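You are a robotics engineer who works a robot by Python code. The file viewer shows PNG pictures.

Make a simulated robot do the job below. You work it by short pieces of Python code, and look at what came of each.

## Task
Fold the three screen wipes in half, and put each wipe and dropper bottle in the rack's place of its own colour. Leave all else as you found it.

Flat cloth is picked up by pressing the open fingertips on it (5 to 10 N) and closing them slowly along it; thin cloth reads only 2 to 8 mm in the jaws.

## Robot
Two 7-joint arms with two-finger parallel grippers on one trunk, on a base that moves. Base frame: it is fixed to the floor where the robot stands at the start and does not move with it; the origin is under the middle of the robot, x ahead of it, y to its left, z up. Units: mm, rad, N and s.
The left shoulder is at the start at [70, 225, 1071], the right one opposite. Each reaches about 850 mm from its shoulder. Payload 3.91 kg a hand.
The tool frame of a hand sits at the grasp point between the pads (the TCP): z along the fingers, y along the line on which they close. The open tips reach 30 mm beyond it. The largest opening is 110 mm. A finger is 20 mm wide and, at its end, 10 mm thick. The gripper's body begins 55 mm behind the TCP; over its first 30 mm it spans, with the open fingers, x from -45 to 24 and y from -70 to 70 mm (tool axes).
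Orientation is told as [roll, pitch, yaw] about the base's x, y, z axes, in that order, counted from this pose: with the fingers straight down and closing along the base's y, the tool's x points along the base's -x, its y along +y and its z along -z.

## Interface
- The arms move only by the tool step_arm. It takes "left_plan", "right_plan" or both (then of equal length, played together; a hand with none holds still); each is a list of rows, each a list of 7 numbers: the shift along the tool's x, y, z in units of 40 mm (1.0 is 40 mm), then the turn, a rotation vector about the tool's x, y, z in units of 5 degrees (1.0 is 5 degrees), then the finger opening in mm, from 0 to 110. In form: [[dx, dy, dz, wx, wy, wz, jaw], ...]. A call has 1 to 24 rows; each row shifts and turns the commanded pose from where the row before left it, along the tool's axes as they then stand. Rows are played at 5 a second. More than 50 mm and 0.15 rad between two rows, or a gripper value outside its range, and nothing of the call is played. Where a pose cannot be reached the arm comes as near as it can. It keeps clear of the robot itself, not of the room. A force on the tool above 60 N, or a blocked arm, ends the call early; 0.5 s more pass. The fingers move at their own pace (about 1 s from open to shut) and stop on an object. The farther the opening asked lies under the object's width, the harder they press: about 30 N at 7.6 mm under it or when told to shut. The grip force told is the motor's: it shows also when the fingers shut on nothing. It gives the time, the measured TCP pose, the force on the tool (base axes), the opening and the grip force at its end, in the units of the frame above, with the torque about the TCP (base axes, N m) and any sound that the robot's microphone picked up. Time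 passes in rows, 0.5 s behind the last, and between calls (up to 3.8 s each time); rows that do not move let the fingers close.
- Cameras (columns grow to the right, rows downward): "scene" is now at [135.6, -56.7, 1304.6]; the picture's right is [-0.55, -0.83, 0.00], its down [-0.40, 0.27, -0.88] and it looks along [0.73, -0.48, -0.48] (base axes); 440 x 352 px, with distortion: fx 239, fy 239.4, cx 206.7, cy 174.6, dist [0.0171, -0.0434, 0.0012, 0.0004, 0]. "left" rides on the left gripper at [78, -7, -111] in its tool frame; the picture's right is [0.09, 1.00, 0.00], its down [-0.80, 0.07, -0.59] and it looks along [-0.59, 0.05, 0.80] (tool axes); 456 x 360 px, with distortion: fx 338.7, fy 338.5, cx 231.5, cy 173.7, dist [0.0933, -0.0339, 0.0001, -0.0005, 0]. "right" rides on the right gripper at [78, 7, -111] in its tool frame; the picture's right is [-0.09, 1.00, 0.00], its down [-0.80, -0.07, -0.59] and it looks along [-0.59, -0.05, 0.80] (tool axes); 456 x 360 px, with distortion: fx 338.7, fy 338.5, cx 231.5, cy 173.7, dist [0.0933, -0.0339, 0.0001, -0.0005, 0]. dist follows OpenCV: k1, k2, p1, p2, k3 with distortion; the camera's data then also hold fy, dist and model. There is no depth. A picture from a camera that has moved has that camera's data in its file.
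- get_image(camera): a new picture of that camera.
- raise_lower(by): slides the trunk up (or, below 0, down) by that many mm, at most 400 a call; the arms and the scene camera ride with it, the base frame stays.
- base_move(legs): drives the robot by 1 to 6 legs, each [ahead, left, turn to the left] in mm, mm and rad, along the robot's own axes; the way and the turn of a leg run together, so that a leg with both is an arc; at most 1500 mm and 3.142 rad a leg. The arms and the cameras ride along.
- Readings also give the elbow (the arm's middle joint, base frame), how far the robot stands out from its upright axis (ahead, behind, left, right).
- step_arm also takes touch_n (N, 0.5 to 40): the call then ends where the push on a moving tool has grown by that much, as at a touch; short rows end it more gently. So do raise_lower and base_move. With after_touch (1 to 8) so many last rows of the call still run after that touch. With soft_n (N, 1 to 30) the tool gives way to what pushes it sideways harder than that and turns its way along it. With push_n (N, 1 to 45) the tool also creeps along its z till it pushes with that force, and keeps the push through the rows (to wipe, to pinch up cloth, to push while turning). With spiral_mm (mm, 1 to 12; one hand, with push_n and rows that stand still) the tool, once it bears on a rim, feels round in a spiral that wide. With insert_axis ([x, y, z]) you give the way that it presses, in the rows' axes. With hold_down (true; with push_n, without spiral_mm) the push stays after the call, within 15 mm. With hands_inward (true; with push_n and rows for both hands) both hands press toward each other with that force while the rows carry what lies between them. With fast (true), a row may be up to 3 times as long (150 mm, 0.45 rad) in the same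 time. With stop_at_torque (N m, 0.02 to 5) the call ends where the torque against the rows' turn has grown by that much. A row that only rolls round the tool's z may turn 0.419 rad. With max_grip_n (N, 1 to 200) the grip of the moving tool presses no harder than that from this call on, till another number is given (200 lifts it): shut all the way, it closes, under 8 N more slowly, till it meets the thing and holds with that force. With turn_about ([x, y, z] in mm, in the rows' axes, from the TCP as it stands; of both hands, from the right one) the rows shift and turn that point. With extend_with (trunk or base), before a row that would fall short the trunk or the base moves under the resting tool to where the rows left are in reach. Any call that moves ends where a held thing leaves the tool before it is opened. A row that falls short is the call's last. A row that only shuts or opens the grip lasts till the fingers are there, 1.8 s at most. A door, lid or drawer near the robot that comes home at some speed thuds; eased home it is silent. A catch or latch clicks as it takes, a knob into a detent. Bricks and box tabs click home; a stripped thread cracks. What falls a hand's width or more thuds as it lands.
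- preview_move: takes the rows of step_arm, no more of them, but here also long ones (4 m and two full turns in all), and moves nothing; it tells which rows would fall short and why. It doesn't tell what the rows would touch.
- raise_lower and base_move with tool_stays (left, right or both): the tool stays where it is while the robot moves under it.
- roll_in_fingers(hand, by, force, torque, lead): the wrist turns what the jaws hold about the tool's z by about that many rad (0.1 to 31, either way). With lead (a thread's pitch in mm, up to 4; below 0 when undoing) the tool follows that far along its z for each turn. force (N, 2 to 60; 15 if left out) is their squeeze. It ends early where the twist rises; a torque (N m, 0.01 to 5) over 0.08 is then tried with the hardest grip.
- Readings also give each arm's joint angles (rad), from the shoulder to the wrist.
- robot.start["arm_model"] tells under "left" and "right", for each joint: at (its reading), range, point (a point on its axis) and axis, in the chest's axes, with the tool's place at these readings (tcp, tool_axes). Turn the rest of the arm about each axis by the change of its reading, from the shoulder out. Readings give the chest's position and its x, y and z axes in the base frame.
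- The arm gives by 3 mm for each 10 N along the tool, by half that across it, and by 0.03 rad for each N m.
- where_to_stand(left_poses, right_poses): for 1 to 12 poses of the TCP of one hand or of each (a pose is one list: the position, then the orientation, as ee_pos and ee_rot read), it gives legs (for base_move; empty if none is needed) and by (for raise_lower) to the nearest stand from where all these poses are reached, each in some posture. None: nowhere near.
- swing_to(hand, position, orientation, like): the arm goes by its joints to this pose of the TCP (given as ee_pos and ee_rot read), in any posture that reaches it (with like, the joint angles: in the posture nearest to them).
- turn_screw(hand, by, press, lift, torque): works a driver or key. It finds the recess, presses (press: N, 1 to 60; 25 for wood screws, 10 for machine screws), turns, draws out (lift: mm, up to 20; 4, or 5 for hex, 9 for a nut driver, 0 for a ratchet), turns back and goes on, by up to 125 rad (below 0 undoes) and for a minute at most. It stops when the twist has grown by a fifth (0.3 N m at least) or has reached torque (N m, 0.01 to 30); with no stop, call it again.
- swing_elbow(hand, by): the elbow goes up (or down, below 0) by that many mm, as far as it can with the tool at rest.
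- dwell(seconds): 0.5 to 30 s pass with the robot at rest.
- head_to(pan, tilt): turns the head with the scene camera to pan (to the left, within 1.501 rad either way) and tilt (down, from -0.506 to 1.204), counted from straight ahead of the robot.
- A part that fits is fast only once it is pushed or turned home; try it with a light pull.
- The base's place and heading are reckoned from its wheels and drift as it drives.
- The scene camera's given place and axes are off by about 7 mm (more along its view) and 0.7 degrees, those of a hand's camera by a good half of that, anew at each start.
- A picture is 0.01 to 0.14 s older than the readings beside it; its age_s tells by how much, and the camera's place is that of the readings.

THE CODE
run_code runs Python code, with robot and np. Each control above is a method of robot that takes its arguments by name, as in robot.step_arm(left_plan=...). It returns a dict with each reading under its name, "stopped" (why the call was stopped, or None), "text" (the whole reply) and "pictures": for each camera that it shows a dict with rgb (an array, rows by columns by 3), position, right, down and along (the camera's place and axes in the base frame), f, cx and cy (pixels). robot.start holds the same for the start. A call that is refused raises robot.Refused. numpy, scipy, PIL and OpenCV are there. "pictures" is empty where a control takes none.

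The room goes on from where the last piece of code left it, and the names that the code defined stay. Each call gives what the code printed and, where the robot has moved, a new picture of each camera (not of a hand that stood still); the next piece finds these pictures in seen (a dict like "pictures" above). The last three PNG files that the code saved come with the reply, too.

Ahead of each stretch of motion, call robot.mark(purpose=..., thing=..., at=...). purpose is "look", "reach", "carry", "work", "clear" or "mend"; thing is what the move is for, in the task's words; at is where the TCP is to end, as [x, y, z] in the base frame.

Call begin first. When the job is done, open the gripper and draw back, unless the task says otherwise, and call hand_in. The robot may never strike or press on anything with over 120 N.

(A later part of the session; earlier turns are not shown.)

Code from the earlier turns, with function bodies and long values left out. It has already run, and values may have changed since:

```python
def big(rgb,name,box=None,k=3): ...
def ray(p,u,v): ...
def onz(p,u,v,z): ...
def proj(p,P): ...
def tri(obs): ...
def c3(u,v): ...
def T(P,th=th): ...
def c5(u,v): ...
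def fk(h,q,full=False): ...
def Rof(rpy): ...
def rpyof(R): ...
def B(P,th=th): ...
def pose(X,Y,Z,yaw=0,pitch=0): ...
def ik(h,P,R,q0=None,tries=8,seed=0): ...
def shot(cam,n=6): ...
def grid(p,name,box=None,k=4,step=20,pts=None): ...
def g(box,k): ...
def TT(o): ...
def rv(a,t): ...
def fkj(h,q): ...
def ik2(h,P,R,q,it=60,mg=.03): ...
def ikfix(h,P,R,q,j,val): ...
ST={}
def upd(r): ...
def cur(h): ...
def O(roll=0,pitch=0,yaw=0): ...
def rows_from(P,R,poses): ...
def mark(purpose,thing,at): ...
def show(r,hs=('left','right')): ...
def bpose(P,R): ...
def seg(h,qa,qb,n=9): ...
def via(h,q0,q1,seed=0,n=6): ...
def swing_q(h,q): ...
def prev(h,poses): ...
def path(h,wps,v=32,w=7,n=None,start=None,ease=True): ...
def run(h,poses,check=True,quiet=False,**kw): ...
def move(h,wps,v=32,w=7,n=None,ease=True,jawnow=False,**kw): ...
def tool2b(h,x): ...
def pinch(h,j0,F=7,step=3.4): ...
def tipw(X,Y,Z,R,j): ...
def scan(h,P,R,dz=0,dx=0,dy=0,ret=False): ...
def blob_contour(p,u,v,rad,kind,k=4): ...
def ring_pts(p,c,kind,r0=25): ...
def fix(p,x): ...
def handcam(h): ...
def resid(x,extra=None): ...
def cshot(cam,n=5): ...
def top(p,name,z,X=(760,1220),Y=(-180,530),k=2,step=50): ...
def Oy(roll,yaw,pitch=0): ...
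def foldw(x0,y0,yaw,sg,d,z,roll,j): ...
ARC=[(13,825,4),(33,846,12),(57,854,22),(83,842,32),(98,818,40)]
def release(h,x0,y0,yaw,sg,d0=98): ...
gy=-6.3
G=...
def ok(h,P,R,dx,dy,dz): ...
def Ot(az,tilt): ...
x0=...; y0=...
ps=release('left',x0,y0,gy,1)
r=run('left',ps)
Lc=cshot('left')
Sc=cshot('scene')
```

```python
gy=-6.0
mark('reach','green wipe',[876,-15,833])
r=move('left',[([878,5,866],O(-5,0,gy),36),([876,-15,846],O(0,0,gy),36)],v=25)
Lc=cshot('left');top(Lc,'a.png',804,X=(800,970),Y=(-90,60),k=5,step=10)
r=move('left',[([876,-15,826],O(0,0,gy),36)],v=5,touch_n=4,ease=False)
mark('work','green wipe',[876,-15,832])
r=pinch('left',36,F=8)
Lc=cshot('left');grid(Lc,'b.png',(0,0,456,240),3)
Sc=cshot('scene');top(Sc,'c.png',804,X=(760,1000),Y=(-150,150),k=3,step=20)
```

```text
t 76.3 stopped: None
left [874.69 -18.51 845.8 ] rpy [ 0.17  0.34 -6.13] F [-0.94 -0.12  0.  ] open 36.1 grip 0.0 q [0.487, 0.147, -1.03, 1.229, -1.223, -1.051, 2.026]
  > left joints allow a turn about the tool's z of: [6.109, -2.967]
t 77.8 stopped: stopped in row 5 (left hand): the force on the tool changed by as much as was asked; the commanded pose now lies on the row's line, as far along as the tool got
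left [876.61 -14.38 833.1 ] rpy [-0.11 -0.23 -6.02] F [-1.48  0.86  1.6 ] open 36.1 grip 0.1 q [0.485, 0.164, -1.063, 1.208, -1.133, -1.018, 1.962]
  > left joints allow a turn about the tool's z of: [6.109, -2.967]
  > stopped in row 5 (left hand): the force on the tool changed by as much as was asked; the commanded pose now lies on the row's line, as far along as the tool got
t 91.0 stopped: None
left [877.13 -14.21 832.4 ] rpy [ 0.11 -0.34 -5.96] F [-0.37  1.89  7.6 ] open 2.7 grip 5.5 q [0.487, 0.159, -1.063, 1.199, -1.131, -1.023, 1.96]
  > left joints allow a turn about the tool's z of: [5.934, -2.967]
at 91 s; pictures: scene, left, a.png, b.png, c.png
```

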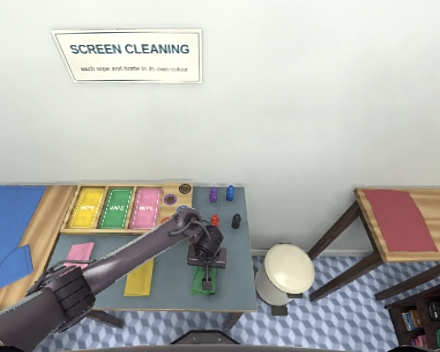

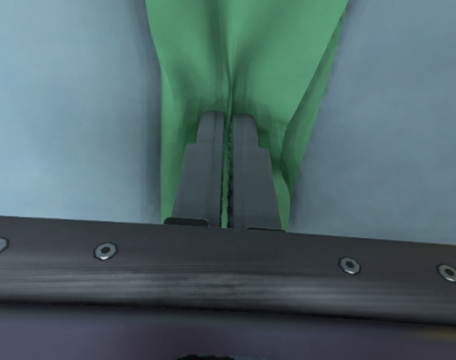

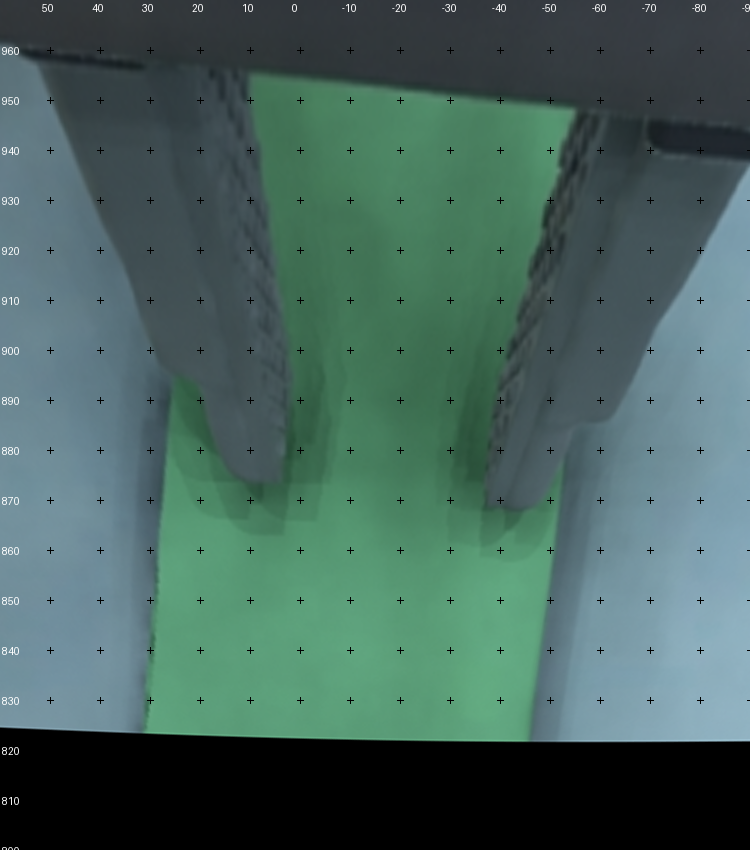

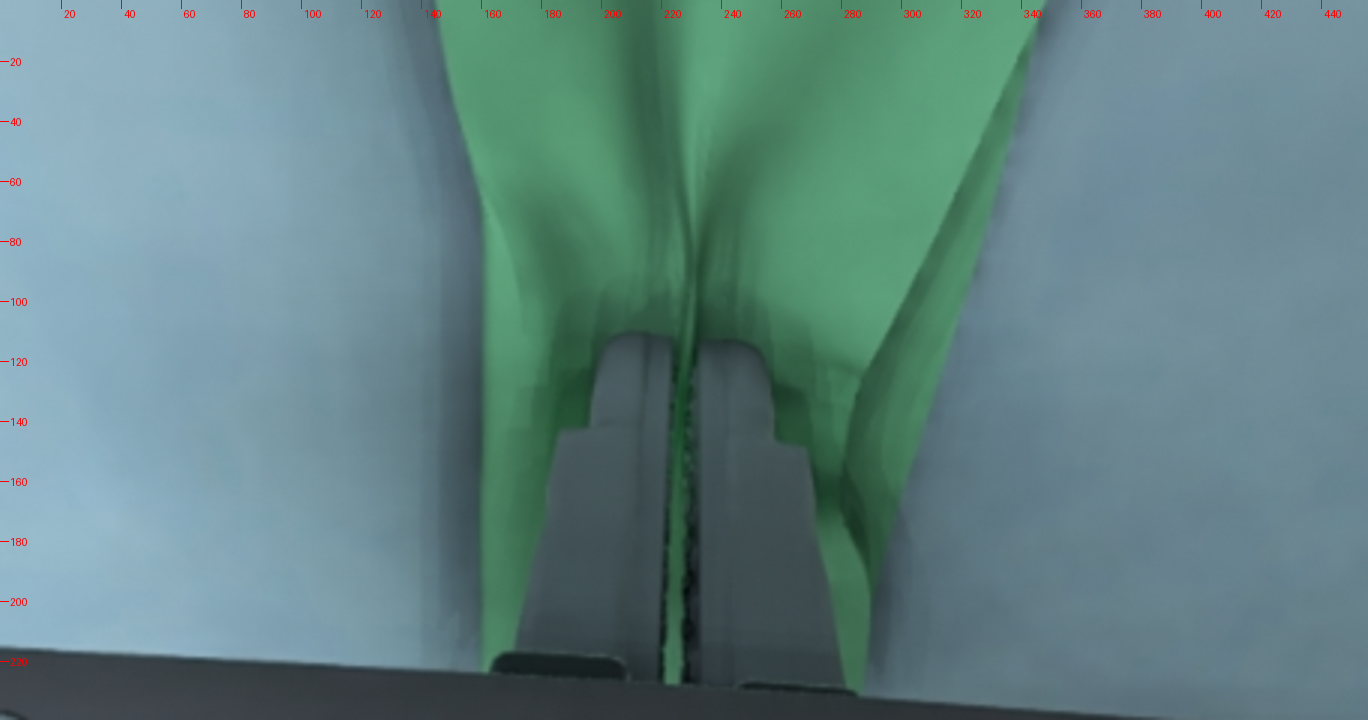

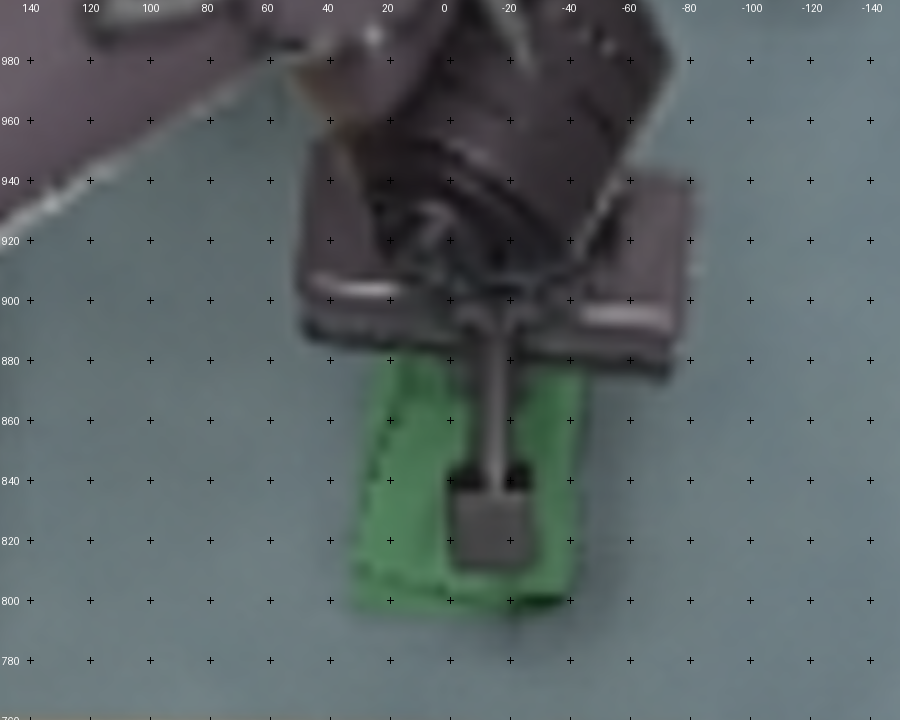

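```python
mark('mend','green wipe',[876,-15,832])
js=list(np.linspace(7,36,9))
r=robot.step_arm(left_plan=[[0,0,0,0,0,0,float(j)] for j in js],push_n=5);ST['left_jaw']=36;show(r,['left'])
mark('mend','green wipe',[876,-14,850])
ps=[([877,-14.5,837],O(0,0,gy),36),([876.5,-14,845],O(0,0,gy),40),([876,-13.5,850],O(0,0,gy),92),([876,-13.5,850],O(0,0,gy),92)]
r=run('left',ps)
Lc=cshot('left');grid(Lc,'a.png',(0,0,456,240),3);top(Lc,'b.png',804,X=(800,970),Y=(-90,60),k=5,step=10)
Sc=cshot('scene');top(Sc,'c.png',804,X=(760,1000),Y=(-150,150),k=3,step=20)
```

```text
t 93.4 stopped: None
left [876.28 -16.19 832.3 ] rpy [ 0.11 -0.11 -5.9 ] F [ 0.8  -1.93  3.  ] open 35.3 grip 0.1 q [0.487, 0.155, -1.059, 1.196, -1.133, -1.023, 1.957]
  > left joints allow a turn about the tool's z of: [5.934, -2.967]
t 94.4 stopped: None
left [875.92 -11.46 847.1 ] rpy [-0.23 -0.17 -5.84] F [-0.51 -0.16 -0.8 ] open 92.4 grip 0.1 q [0.473, 0.168, -1.012, 1.255, -1.222, -1.052, 2.018]
  > left joints allow a turn about the tool's z of: [6.109, -3.142]
at 94 s; pictures: scene, left, a.png, b.png, c.png
```

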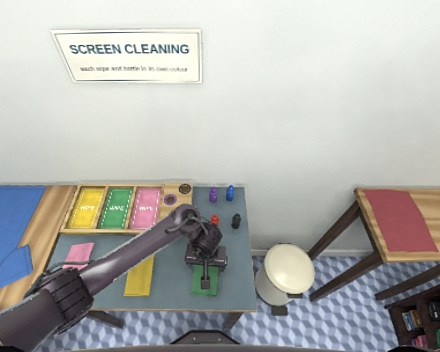

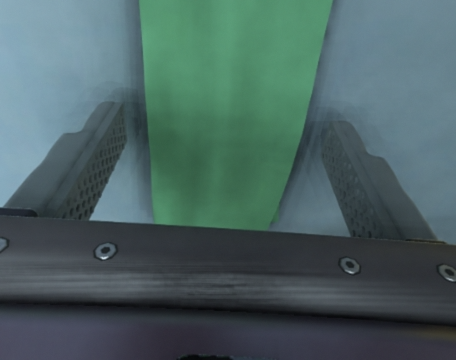

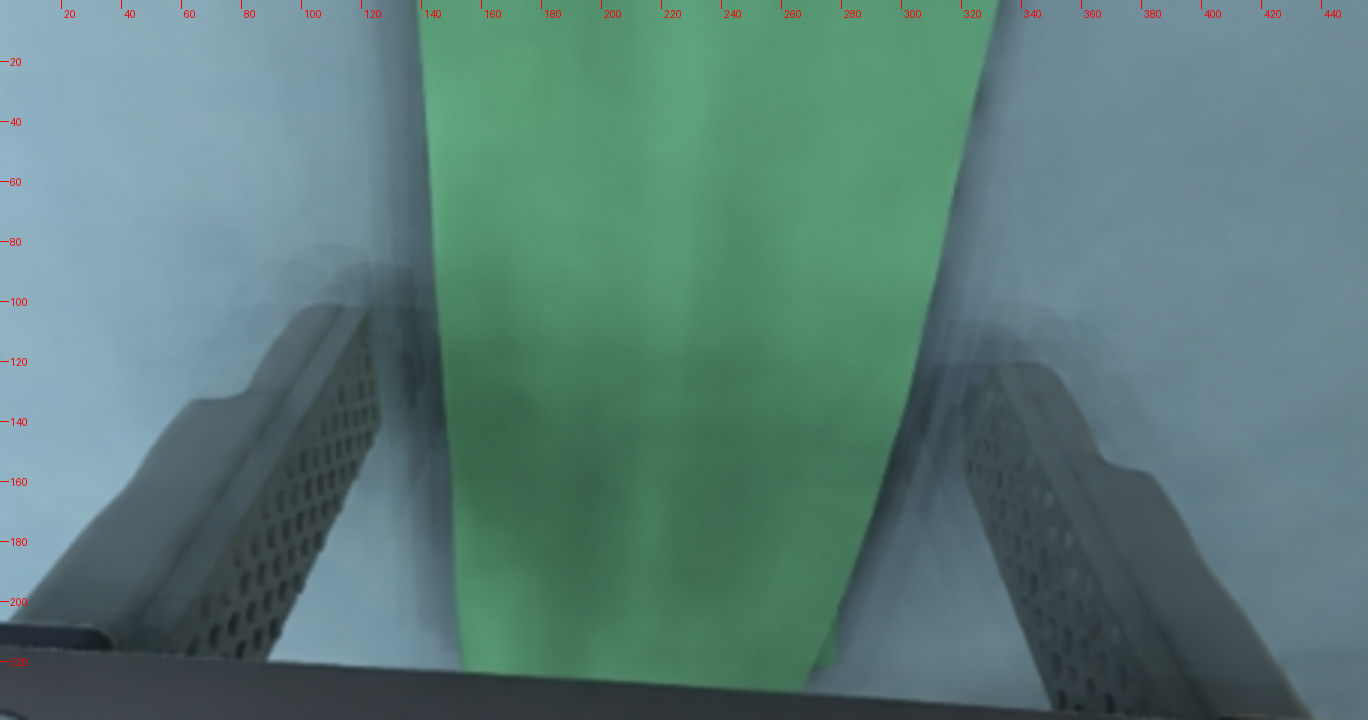

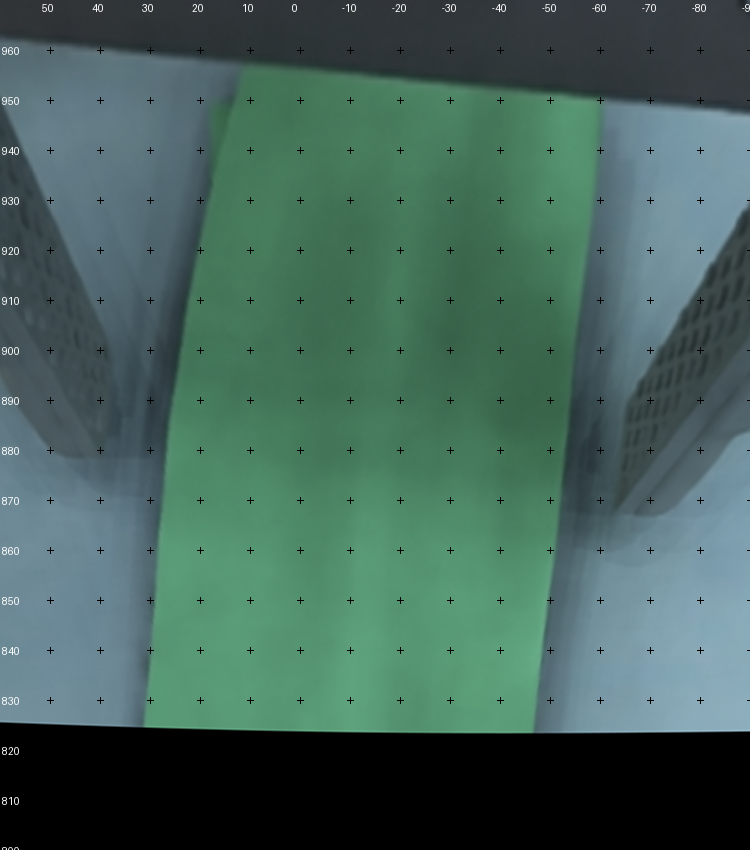

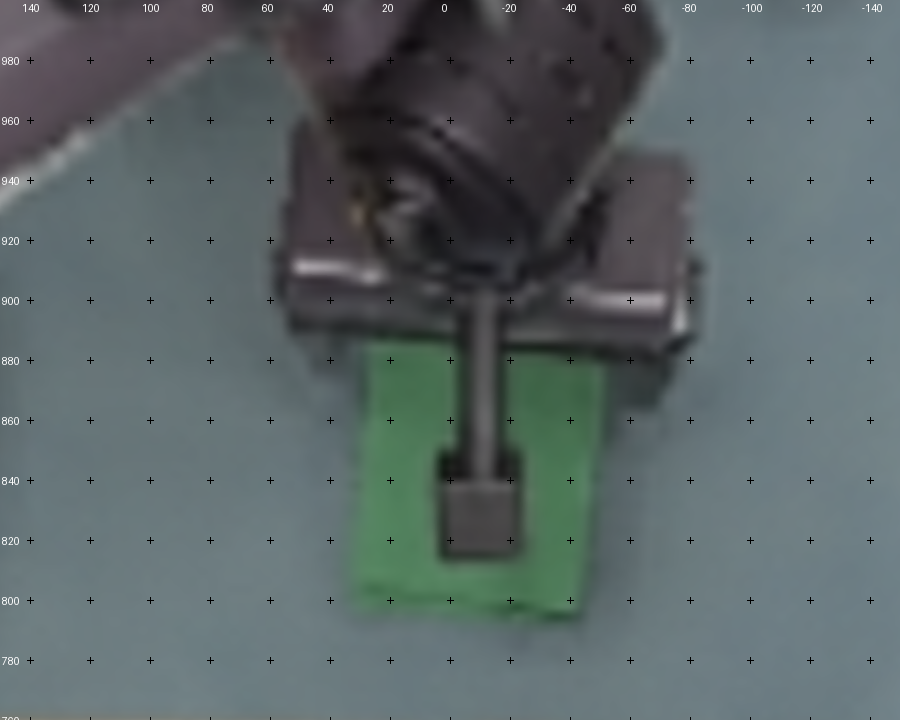

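```python
mark('reach','green wipe',[876,-13,830])
r=move('left',[([876,-13,824],O(0,0,gy),92)],v=5,touch_n=4,ease=False)
mark('work','green wipe',[876,-13,830])
js=[92,92]+list(np.linspace(87,52,8))
r=robot.step_arm(left_plan=[[0,0,0,0,0,0,float(j)] for j in js],push_n=5);ST['left_jaw']=js[-1];show(r,['left'])
Lc=cshot('left');grid(Lc,'a.png',(0,0,456,240),3)
Sc=cshot('scene');top(Sc,'c.png',804,X=(760,1000),Y=(-150,150),k=3,step=20)
```

```text
t 96.2 stopped: stopped in row 5 (left hand): the force on the tool changed by as much as was asked; the commanded pose now lies on the row's line, as far along as the tool got
left [875.39 -12.4  830.4 ] rpy [-0.11  0.11 -6.36] F [-0.04 -0.42  0.9 ] open 92.4 grip 0.1 q [0.478, 0.166, -1.054, 1.204, -1.129, -1.021, 1.943]
  > left joints allow a turn about the tool's z of: [5.934, -2.967]
  > stopped in row 5 (left hand): the force on the tool changed by as much as was asked; the commanded pose now lies on the row's line, as far along as the tool got
t 99.3 stopped: None
left [875.64 -12.71 830.2 ] rpy [-0.06  0.   -6.13] F [-0.3  -0.89  6.3 ] open 51.2 grip 0.1 q [0.478, 0.162, -1.054, 1.199, -1.126, -1.023, 1.941]
  > left joints allow a turn about the tool's z of: [5.934, -2.967]
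at 99 s; pictures: scene, left, a.png, c.png
```

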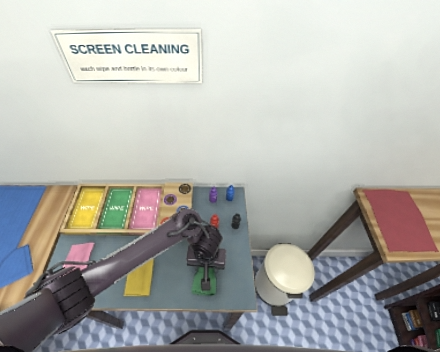

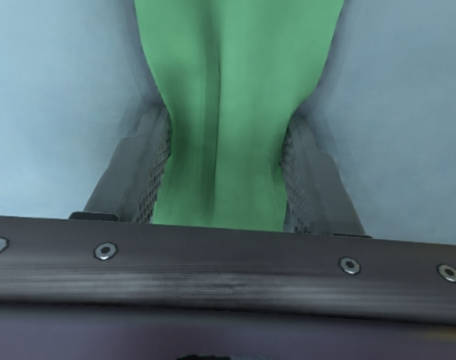

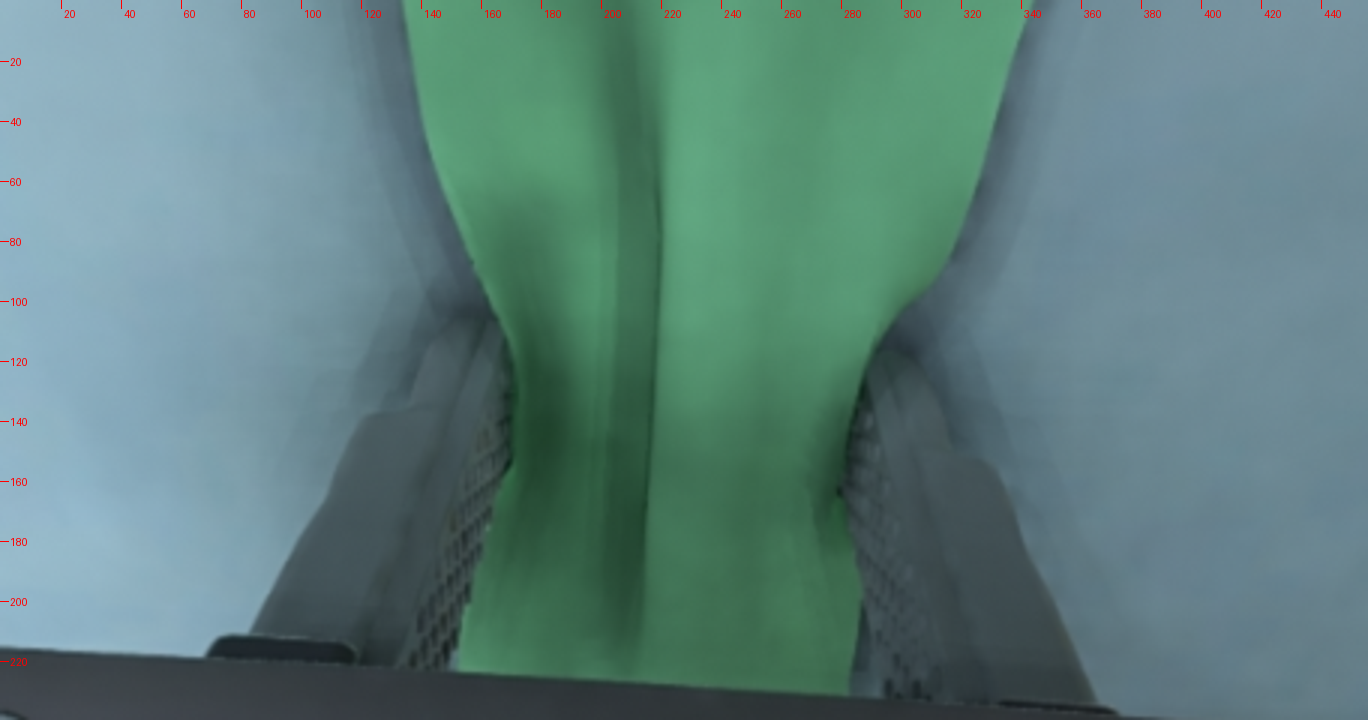

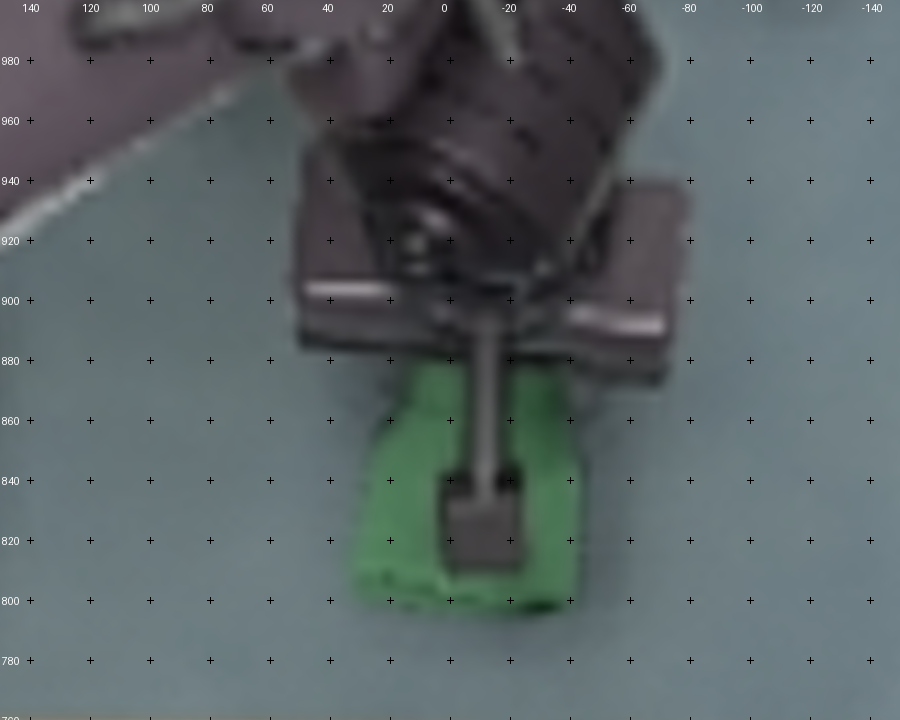

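```python
js=list(np.linspace(47,8,9))+[0,0]
r=robot.step_arm(left_plan=[[0,0,0,0,0,0,float(j)] for j in js],push_n=4,max_grip_n=12);ST['left_jaw']=0;show(r,['left'])
Lc=cshot('left');grid(Lc,'a.png',(0,0,456,240),3)
Sc=cshot('scene');top(Sc,'c.png',804,X=(760,1000),Y=(-150,150),k=3,step=20)
```

```text
t 104.1 stopped: None
left [875.33 -12.32 830.2 ] rpy [ 0.    0.06 -6.19] F [-0.55  2.26  5.4 ] open 9.4 grip 11.4 q [0.476, 0.161, -1.051, 1.197, -1.127, -1.026, 1.939]
  > left joints allow a turn about the tool's z of: [5.934, -2.967]
at 104 s; pictures: scene, left, a.png, c.png
```

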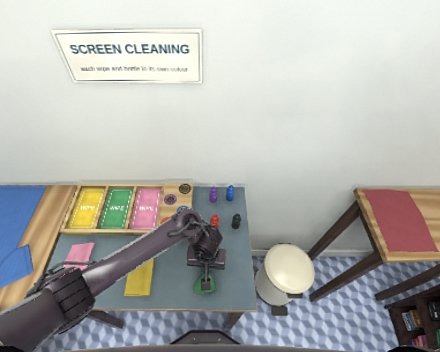

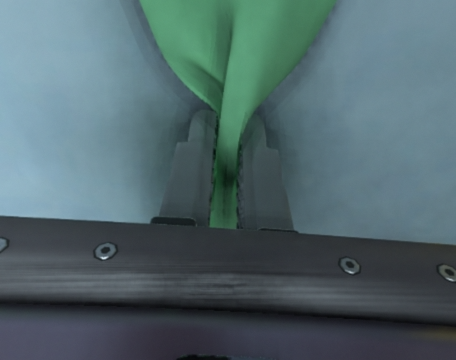

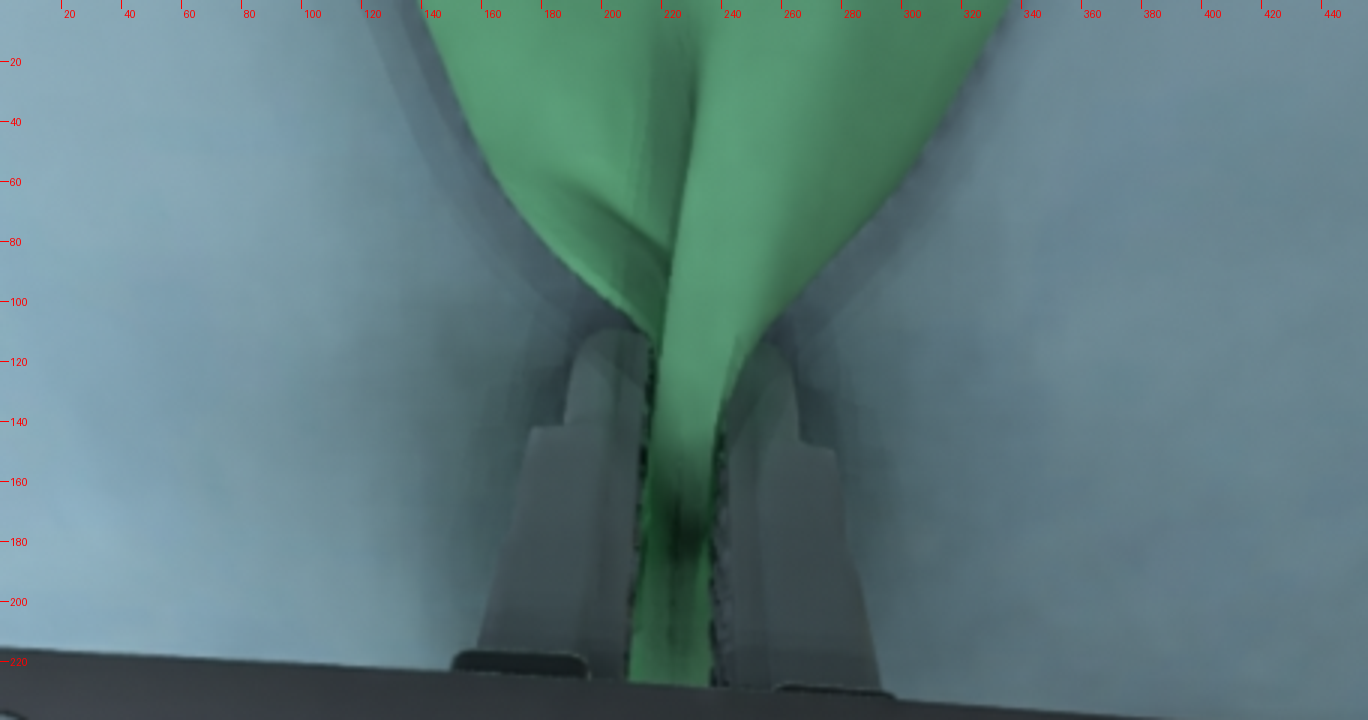

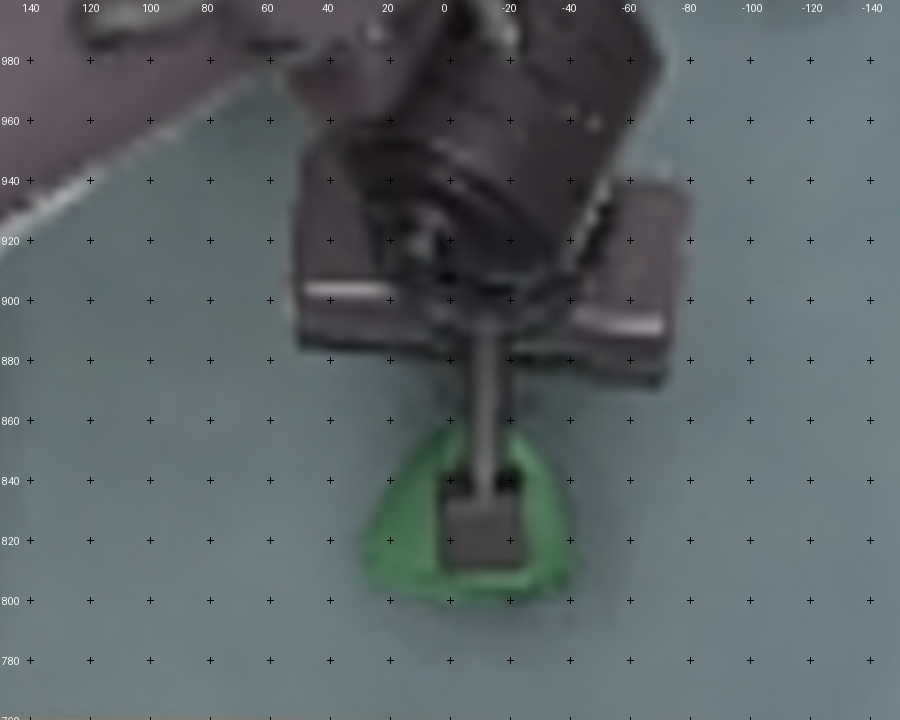

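```python
prev('left',[([880,0,880],O(0,0,gy),0),([900,60,900],O(0,0,-5),0),([1095,327,895],O(0,0,-.6),0),([1095,327,838],O(0,0,-.6),0)])
mark('carry','green wipe',[900,70,900])
r=move('left',[([878,-8,865],O(0,0,gy),0),([885,15,892],O(0,0,-5.5),0),([900,70,900],O(0,0,-5),0)],v=18)
Lc=cshot('left');grid(Lc,'a.png',(0,0,456,240),3)
Sc=cshot('scene');grid(Sc,'c.png',(100,200,260,320),7)
```

```text
every row is in reach
t 106.5 stopped: None
left [900.99  69.27 896.6 ] rpy [-0.06 -0.23 -5.33] F [-0.72  0.57  0.4 ] open 9.4 grip 11.5 q [0.674, 0.421, -1.154, 1.473, -1.412, -0.785, 2.286]
  > left joints allow a turn about the tool's z of: [5.934, -0.698]
at 107 s; pictures: scene, left, a.png, c.png
```

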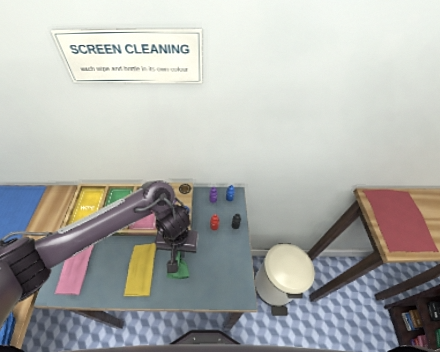

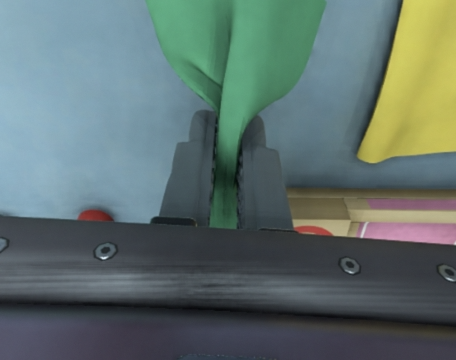

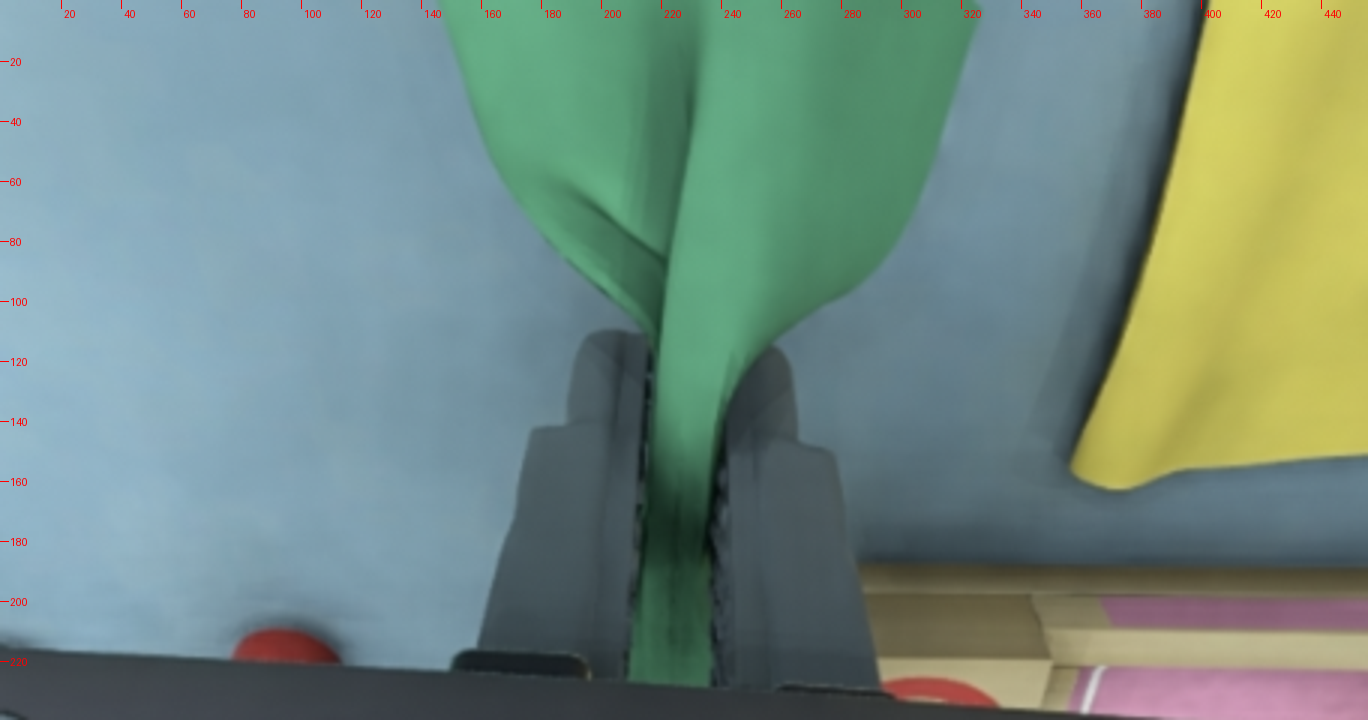

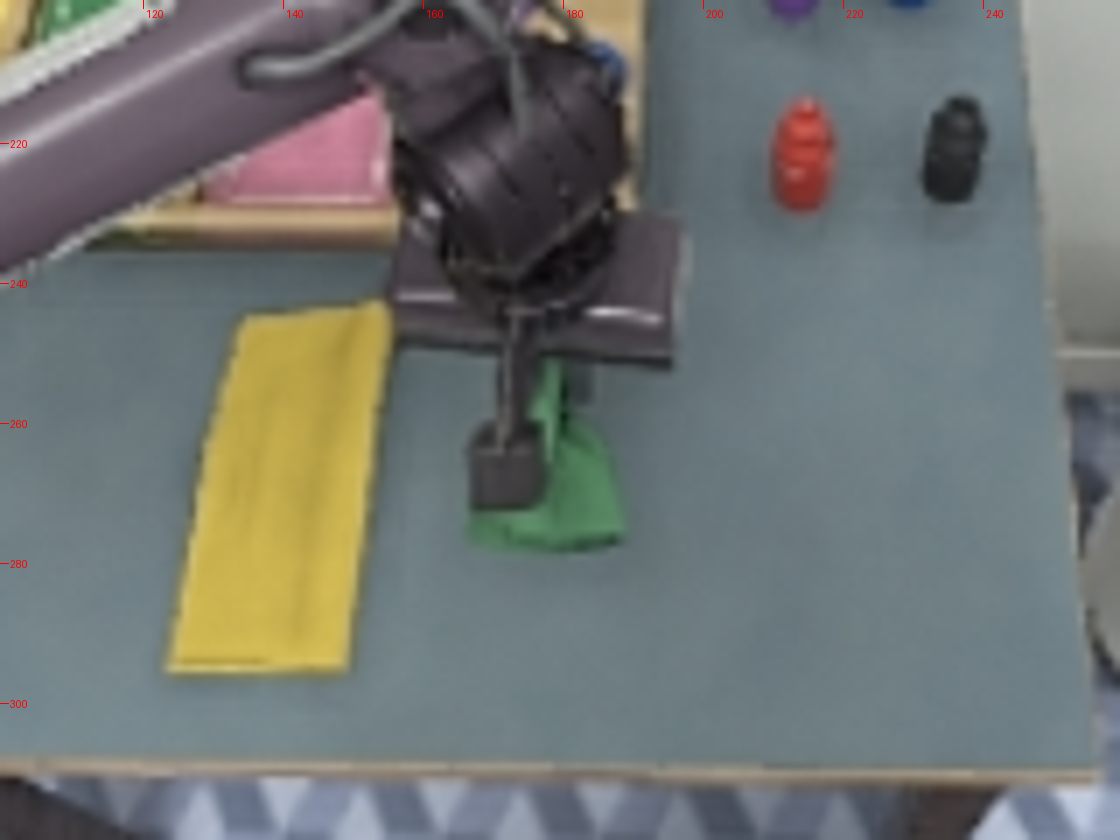

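```python
o,d=ray(Sc,180,278);o=T(o);d=T(d);print('near end',o+d*(828-o[0])/d[0])
mark('carry','green wipe',[1094.5,327,872])
r=move('left',[([990,215,902],O(0,0,-3),0),([1080,315,895],O(0,0,-1),0),([1094.5,327,872],O(0,0,-1),0)],v=28)
Lc=cshot('left');grid(Lc,'a.png',(0,0,456,240),3);top(Lc,'b.png',824,X=(980,1210),Y=(240,420),k=4,step=10)
Sc=cshot('scene');grid(Sc,'c.png',(50,160,210,260),7)
```

```text
near end [828.    63.73 868.22]
t 110.9 stopped: None
left [1095.33  328.73  872.5 ] rpy [ 0.17  0.06 -0.4 ] F [-0.11 -0.34  0.2 ] open 9.4 grip 11.3 q [1.131, 0.218, -2.035, 0.178, -0.997, 0.415, 1.754]
  > left joints allow a turn about the tool's z of: [5.236, -1.222]
at 111 s; pictures: scene, left, a.png, b.png, c.png
```

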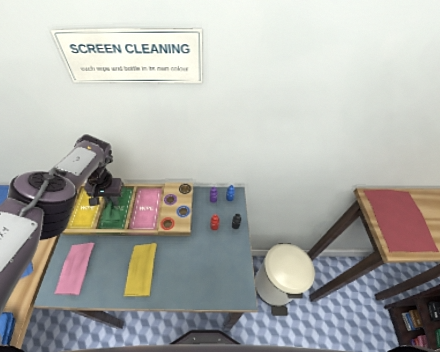

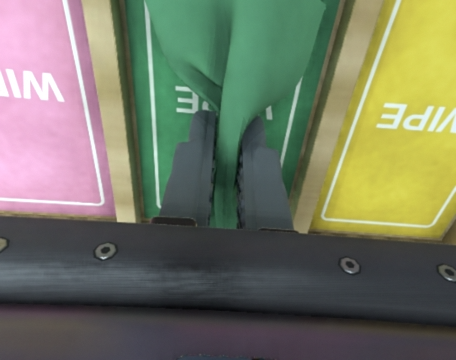

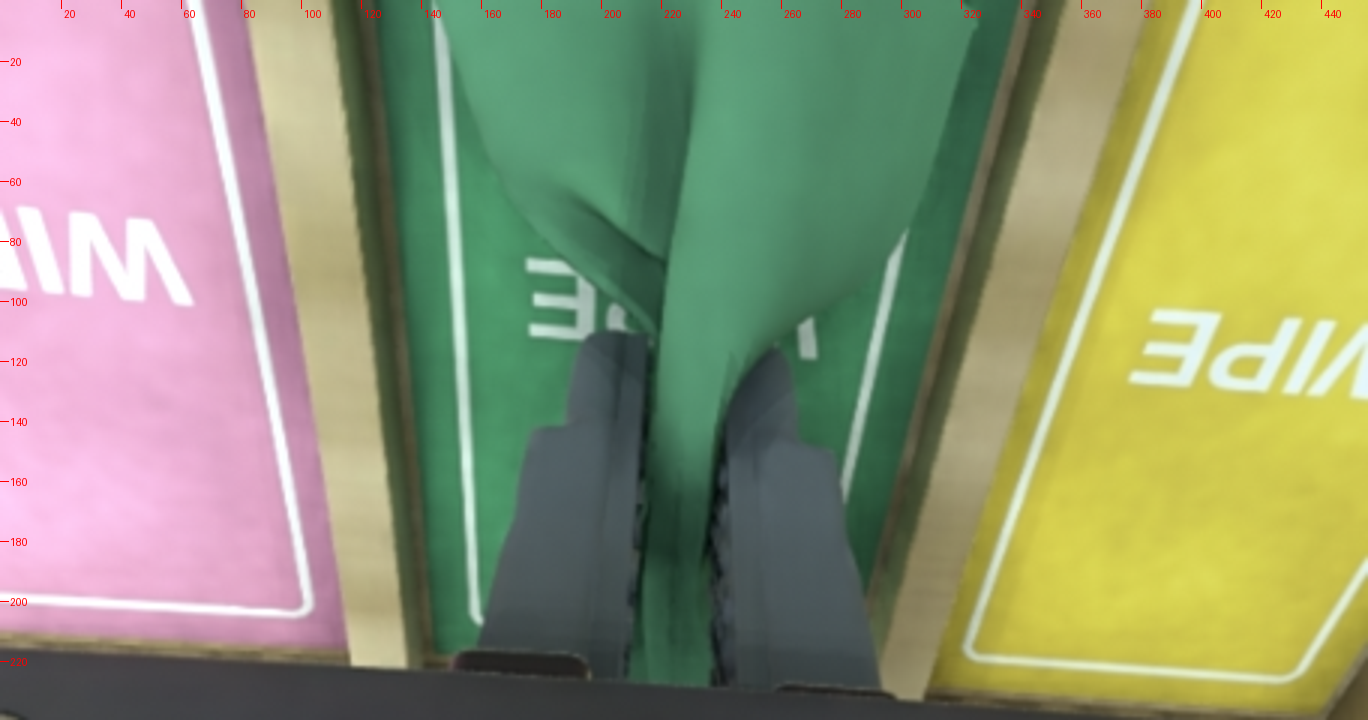

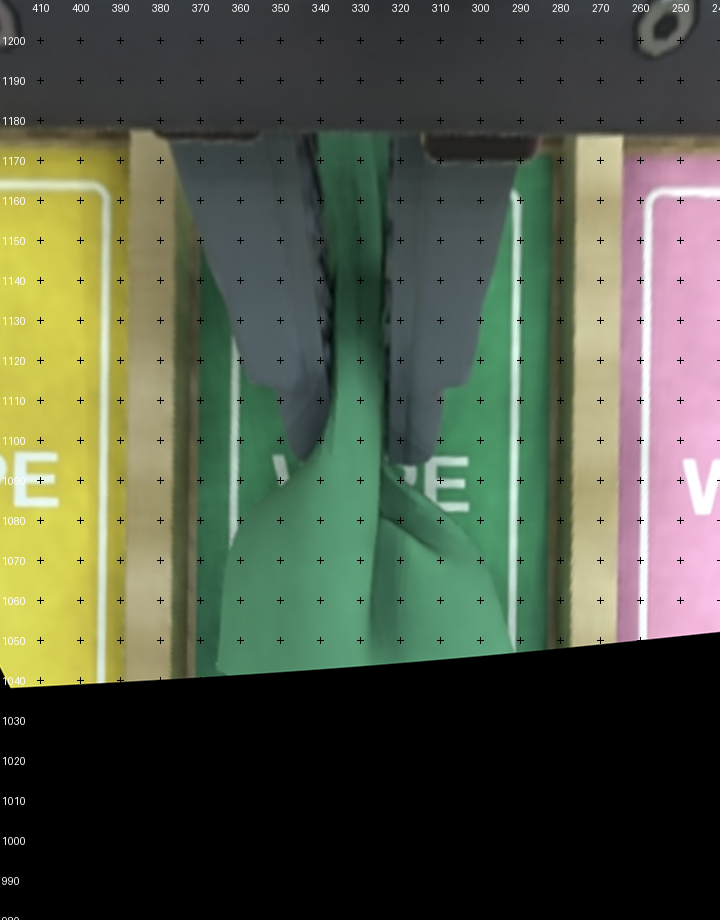

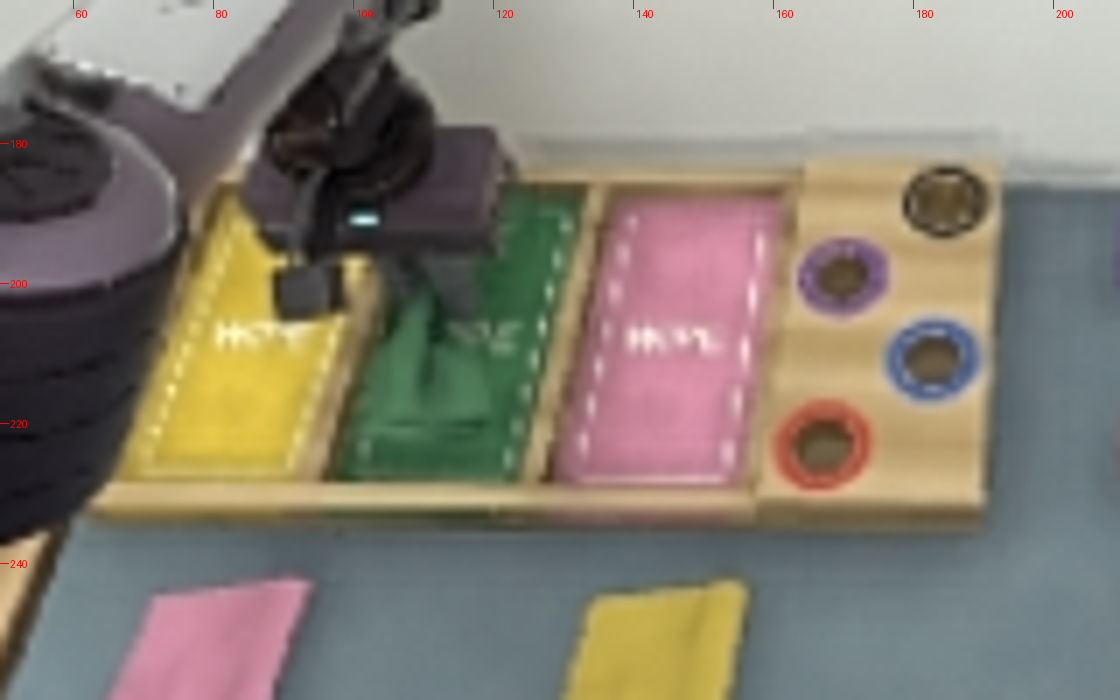

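```python
mark('carry','green wipe',[1095,328,840])
r=robot.raise_lower(by=-38,touch_n=3);show(r,['left']);CH=T(ST['chest position']);print(CH)
Lc=cshot('left');grid(Lc,'a.png',(0,0,456,240),3)
```

```text
t 113.5 stopped: the force on the tool changed by as much as was asked; the commanded pose is now the measured one
left [1094.49  328.82  842.6 ] rpy [ 0.23  0.17 -0.4 ] F [ 0.32 -0.39  0.2 ] open 9.4 grip 12.0 q [1.127, 0.216, -2.026, 0.175, -1.0, 0.408, 1.747]
  > stopped: the force on the tool changed by as much as was asked; the commanded pose is now the measured one
[ 505.57   -9.44 1371.4 ]
at 113 s; pictures: scene, right, left, a.png
```

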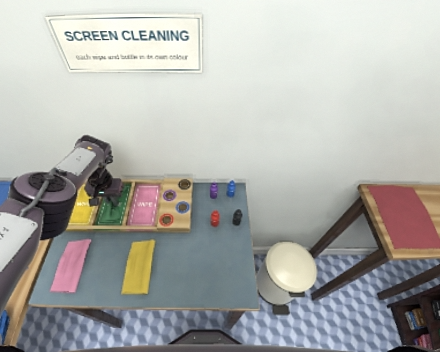

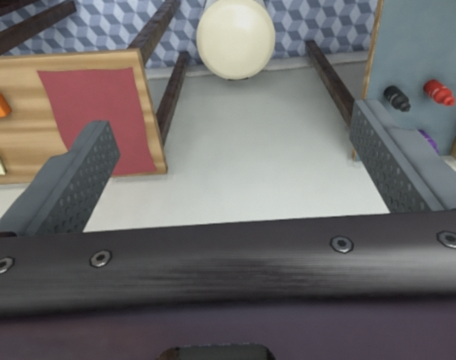

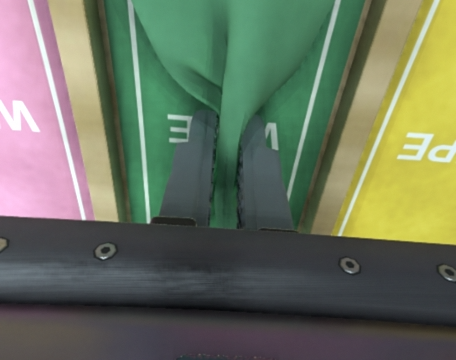

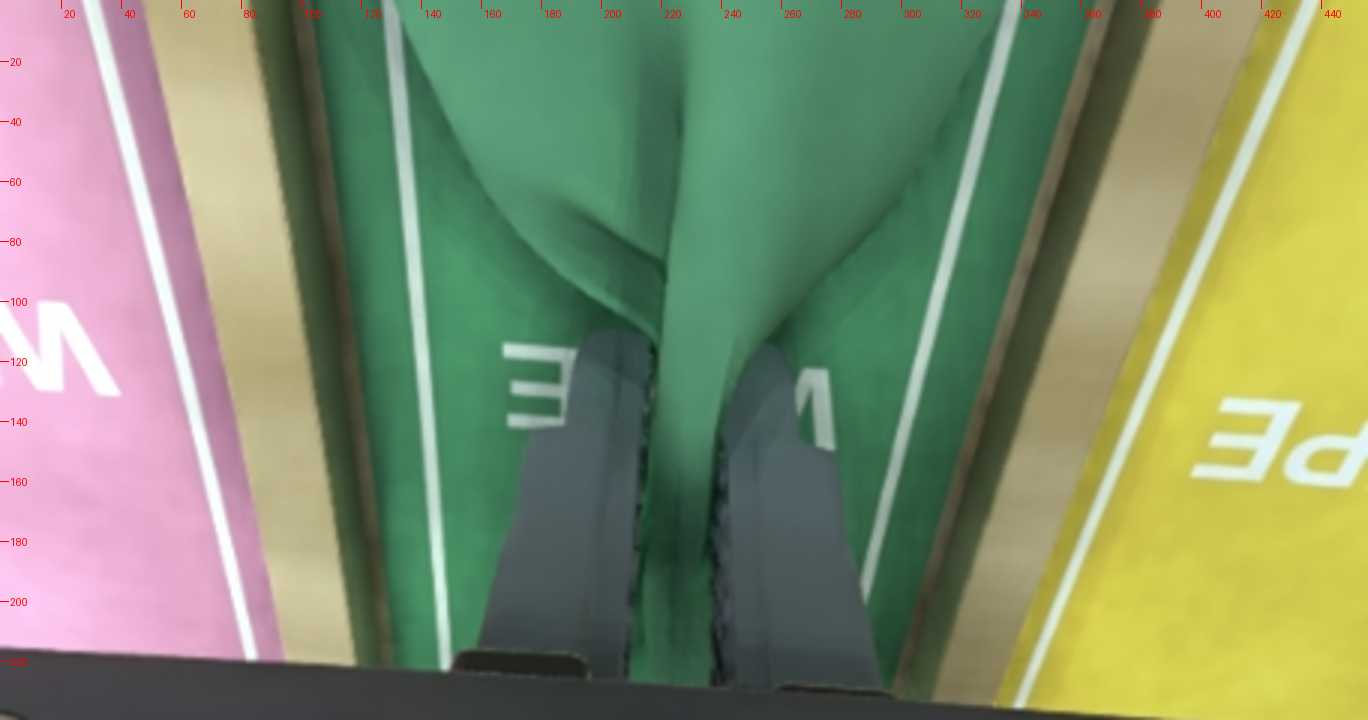

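```python
def letgo(P,R,j1=68,up=48):
    P=np.array(P,float)
    ps=[(P,R,j) for j in np.linspace(15,j1,8)]
    ps+=[(P+[0,0,6],R,j1),(P+[0,0,16],R,j1),(P+[-2,0,28],R,j1+8),(P+[-5,0,40],R,j1+16),(P+[-8,0,up],R,92)]
    return ps
P,R=cur('left');P[1]=327.5
ps=letgo(P,O(0,0,-.8))
mark('clear','green wipe',ps[-1][0])
r=run('left',ps)
Lc=cshot('left');grid(Lc,'a.png',(0,0,456,240),3);top(Lc,'b.png',814,X=(980,1210),Y=(240,420),k=4,step=10)
Sc=cshot('scene');grid(Sc,'c.png',(50,160,210,260),7)
```

```text
t 117.5 stopped: None
left [1085.42  328.4   888.8 ] rpy [ 0.23 -0.06 -0.69] F [0.61 0.36 0.1 ] open 91.8 grip 0.1 q [1.269, 0.527, -1.852, 0.737, -1.08, 0.126, 1.84]
  > left joints allow a turn about the tool's z of: [5.236, -5.76]
at 117 s; pictures: scene, left, a.png, b.png, c.png
```

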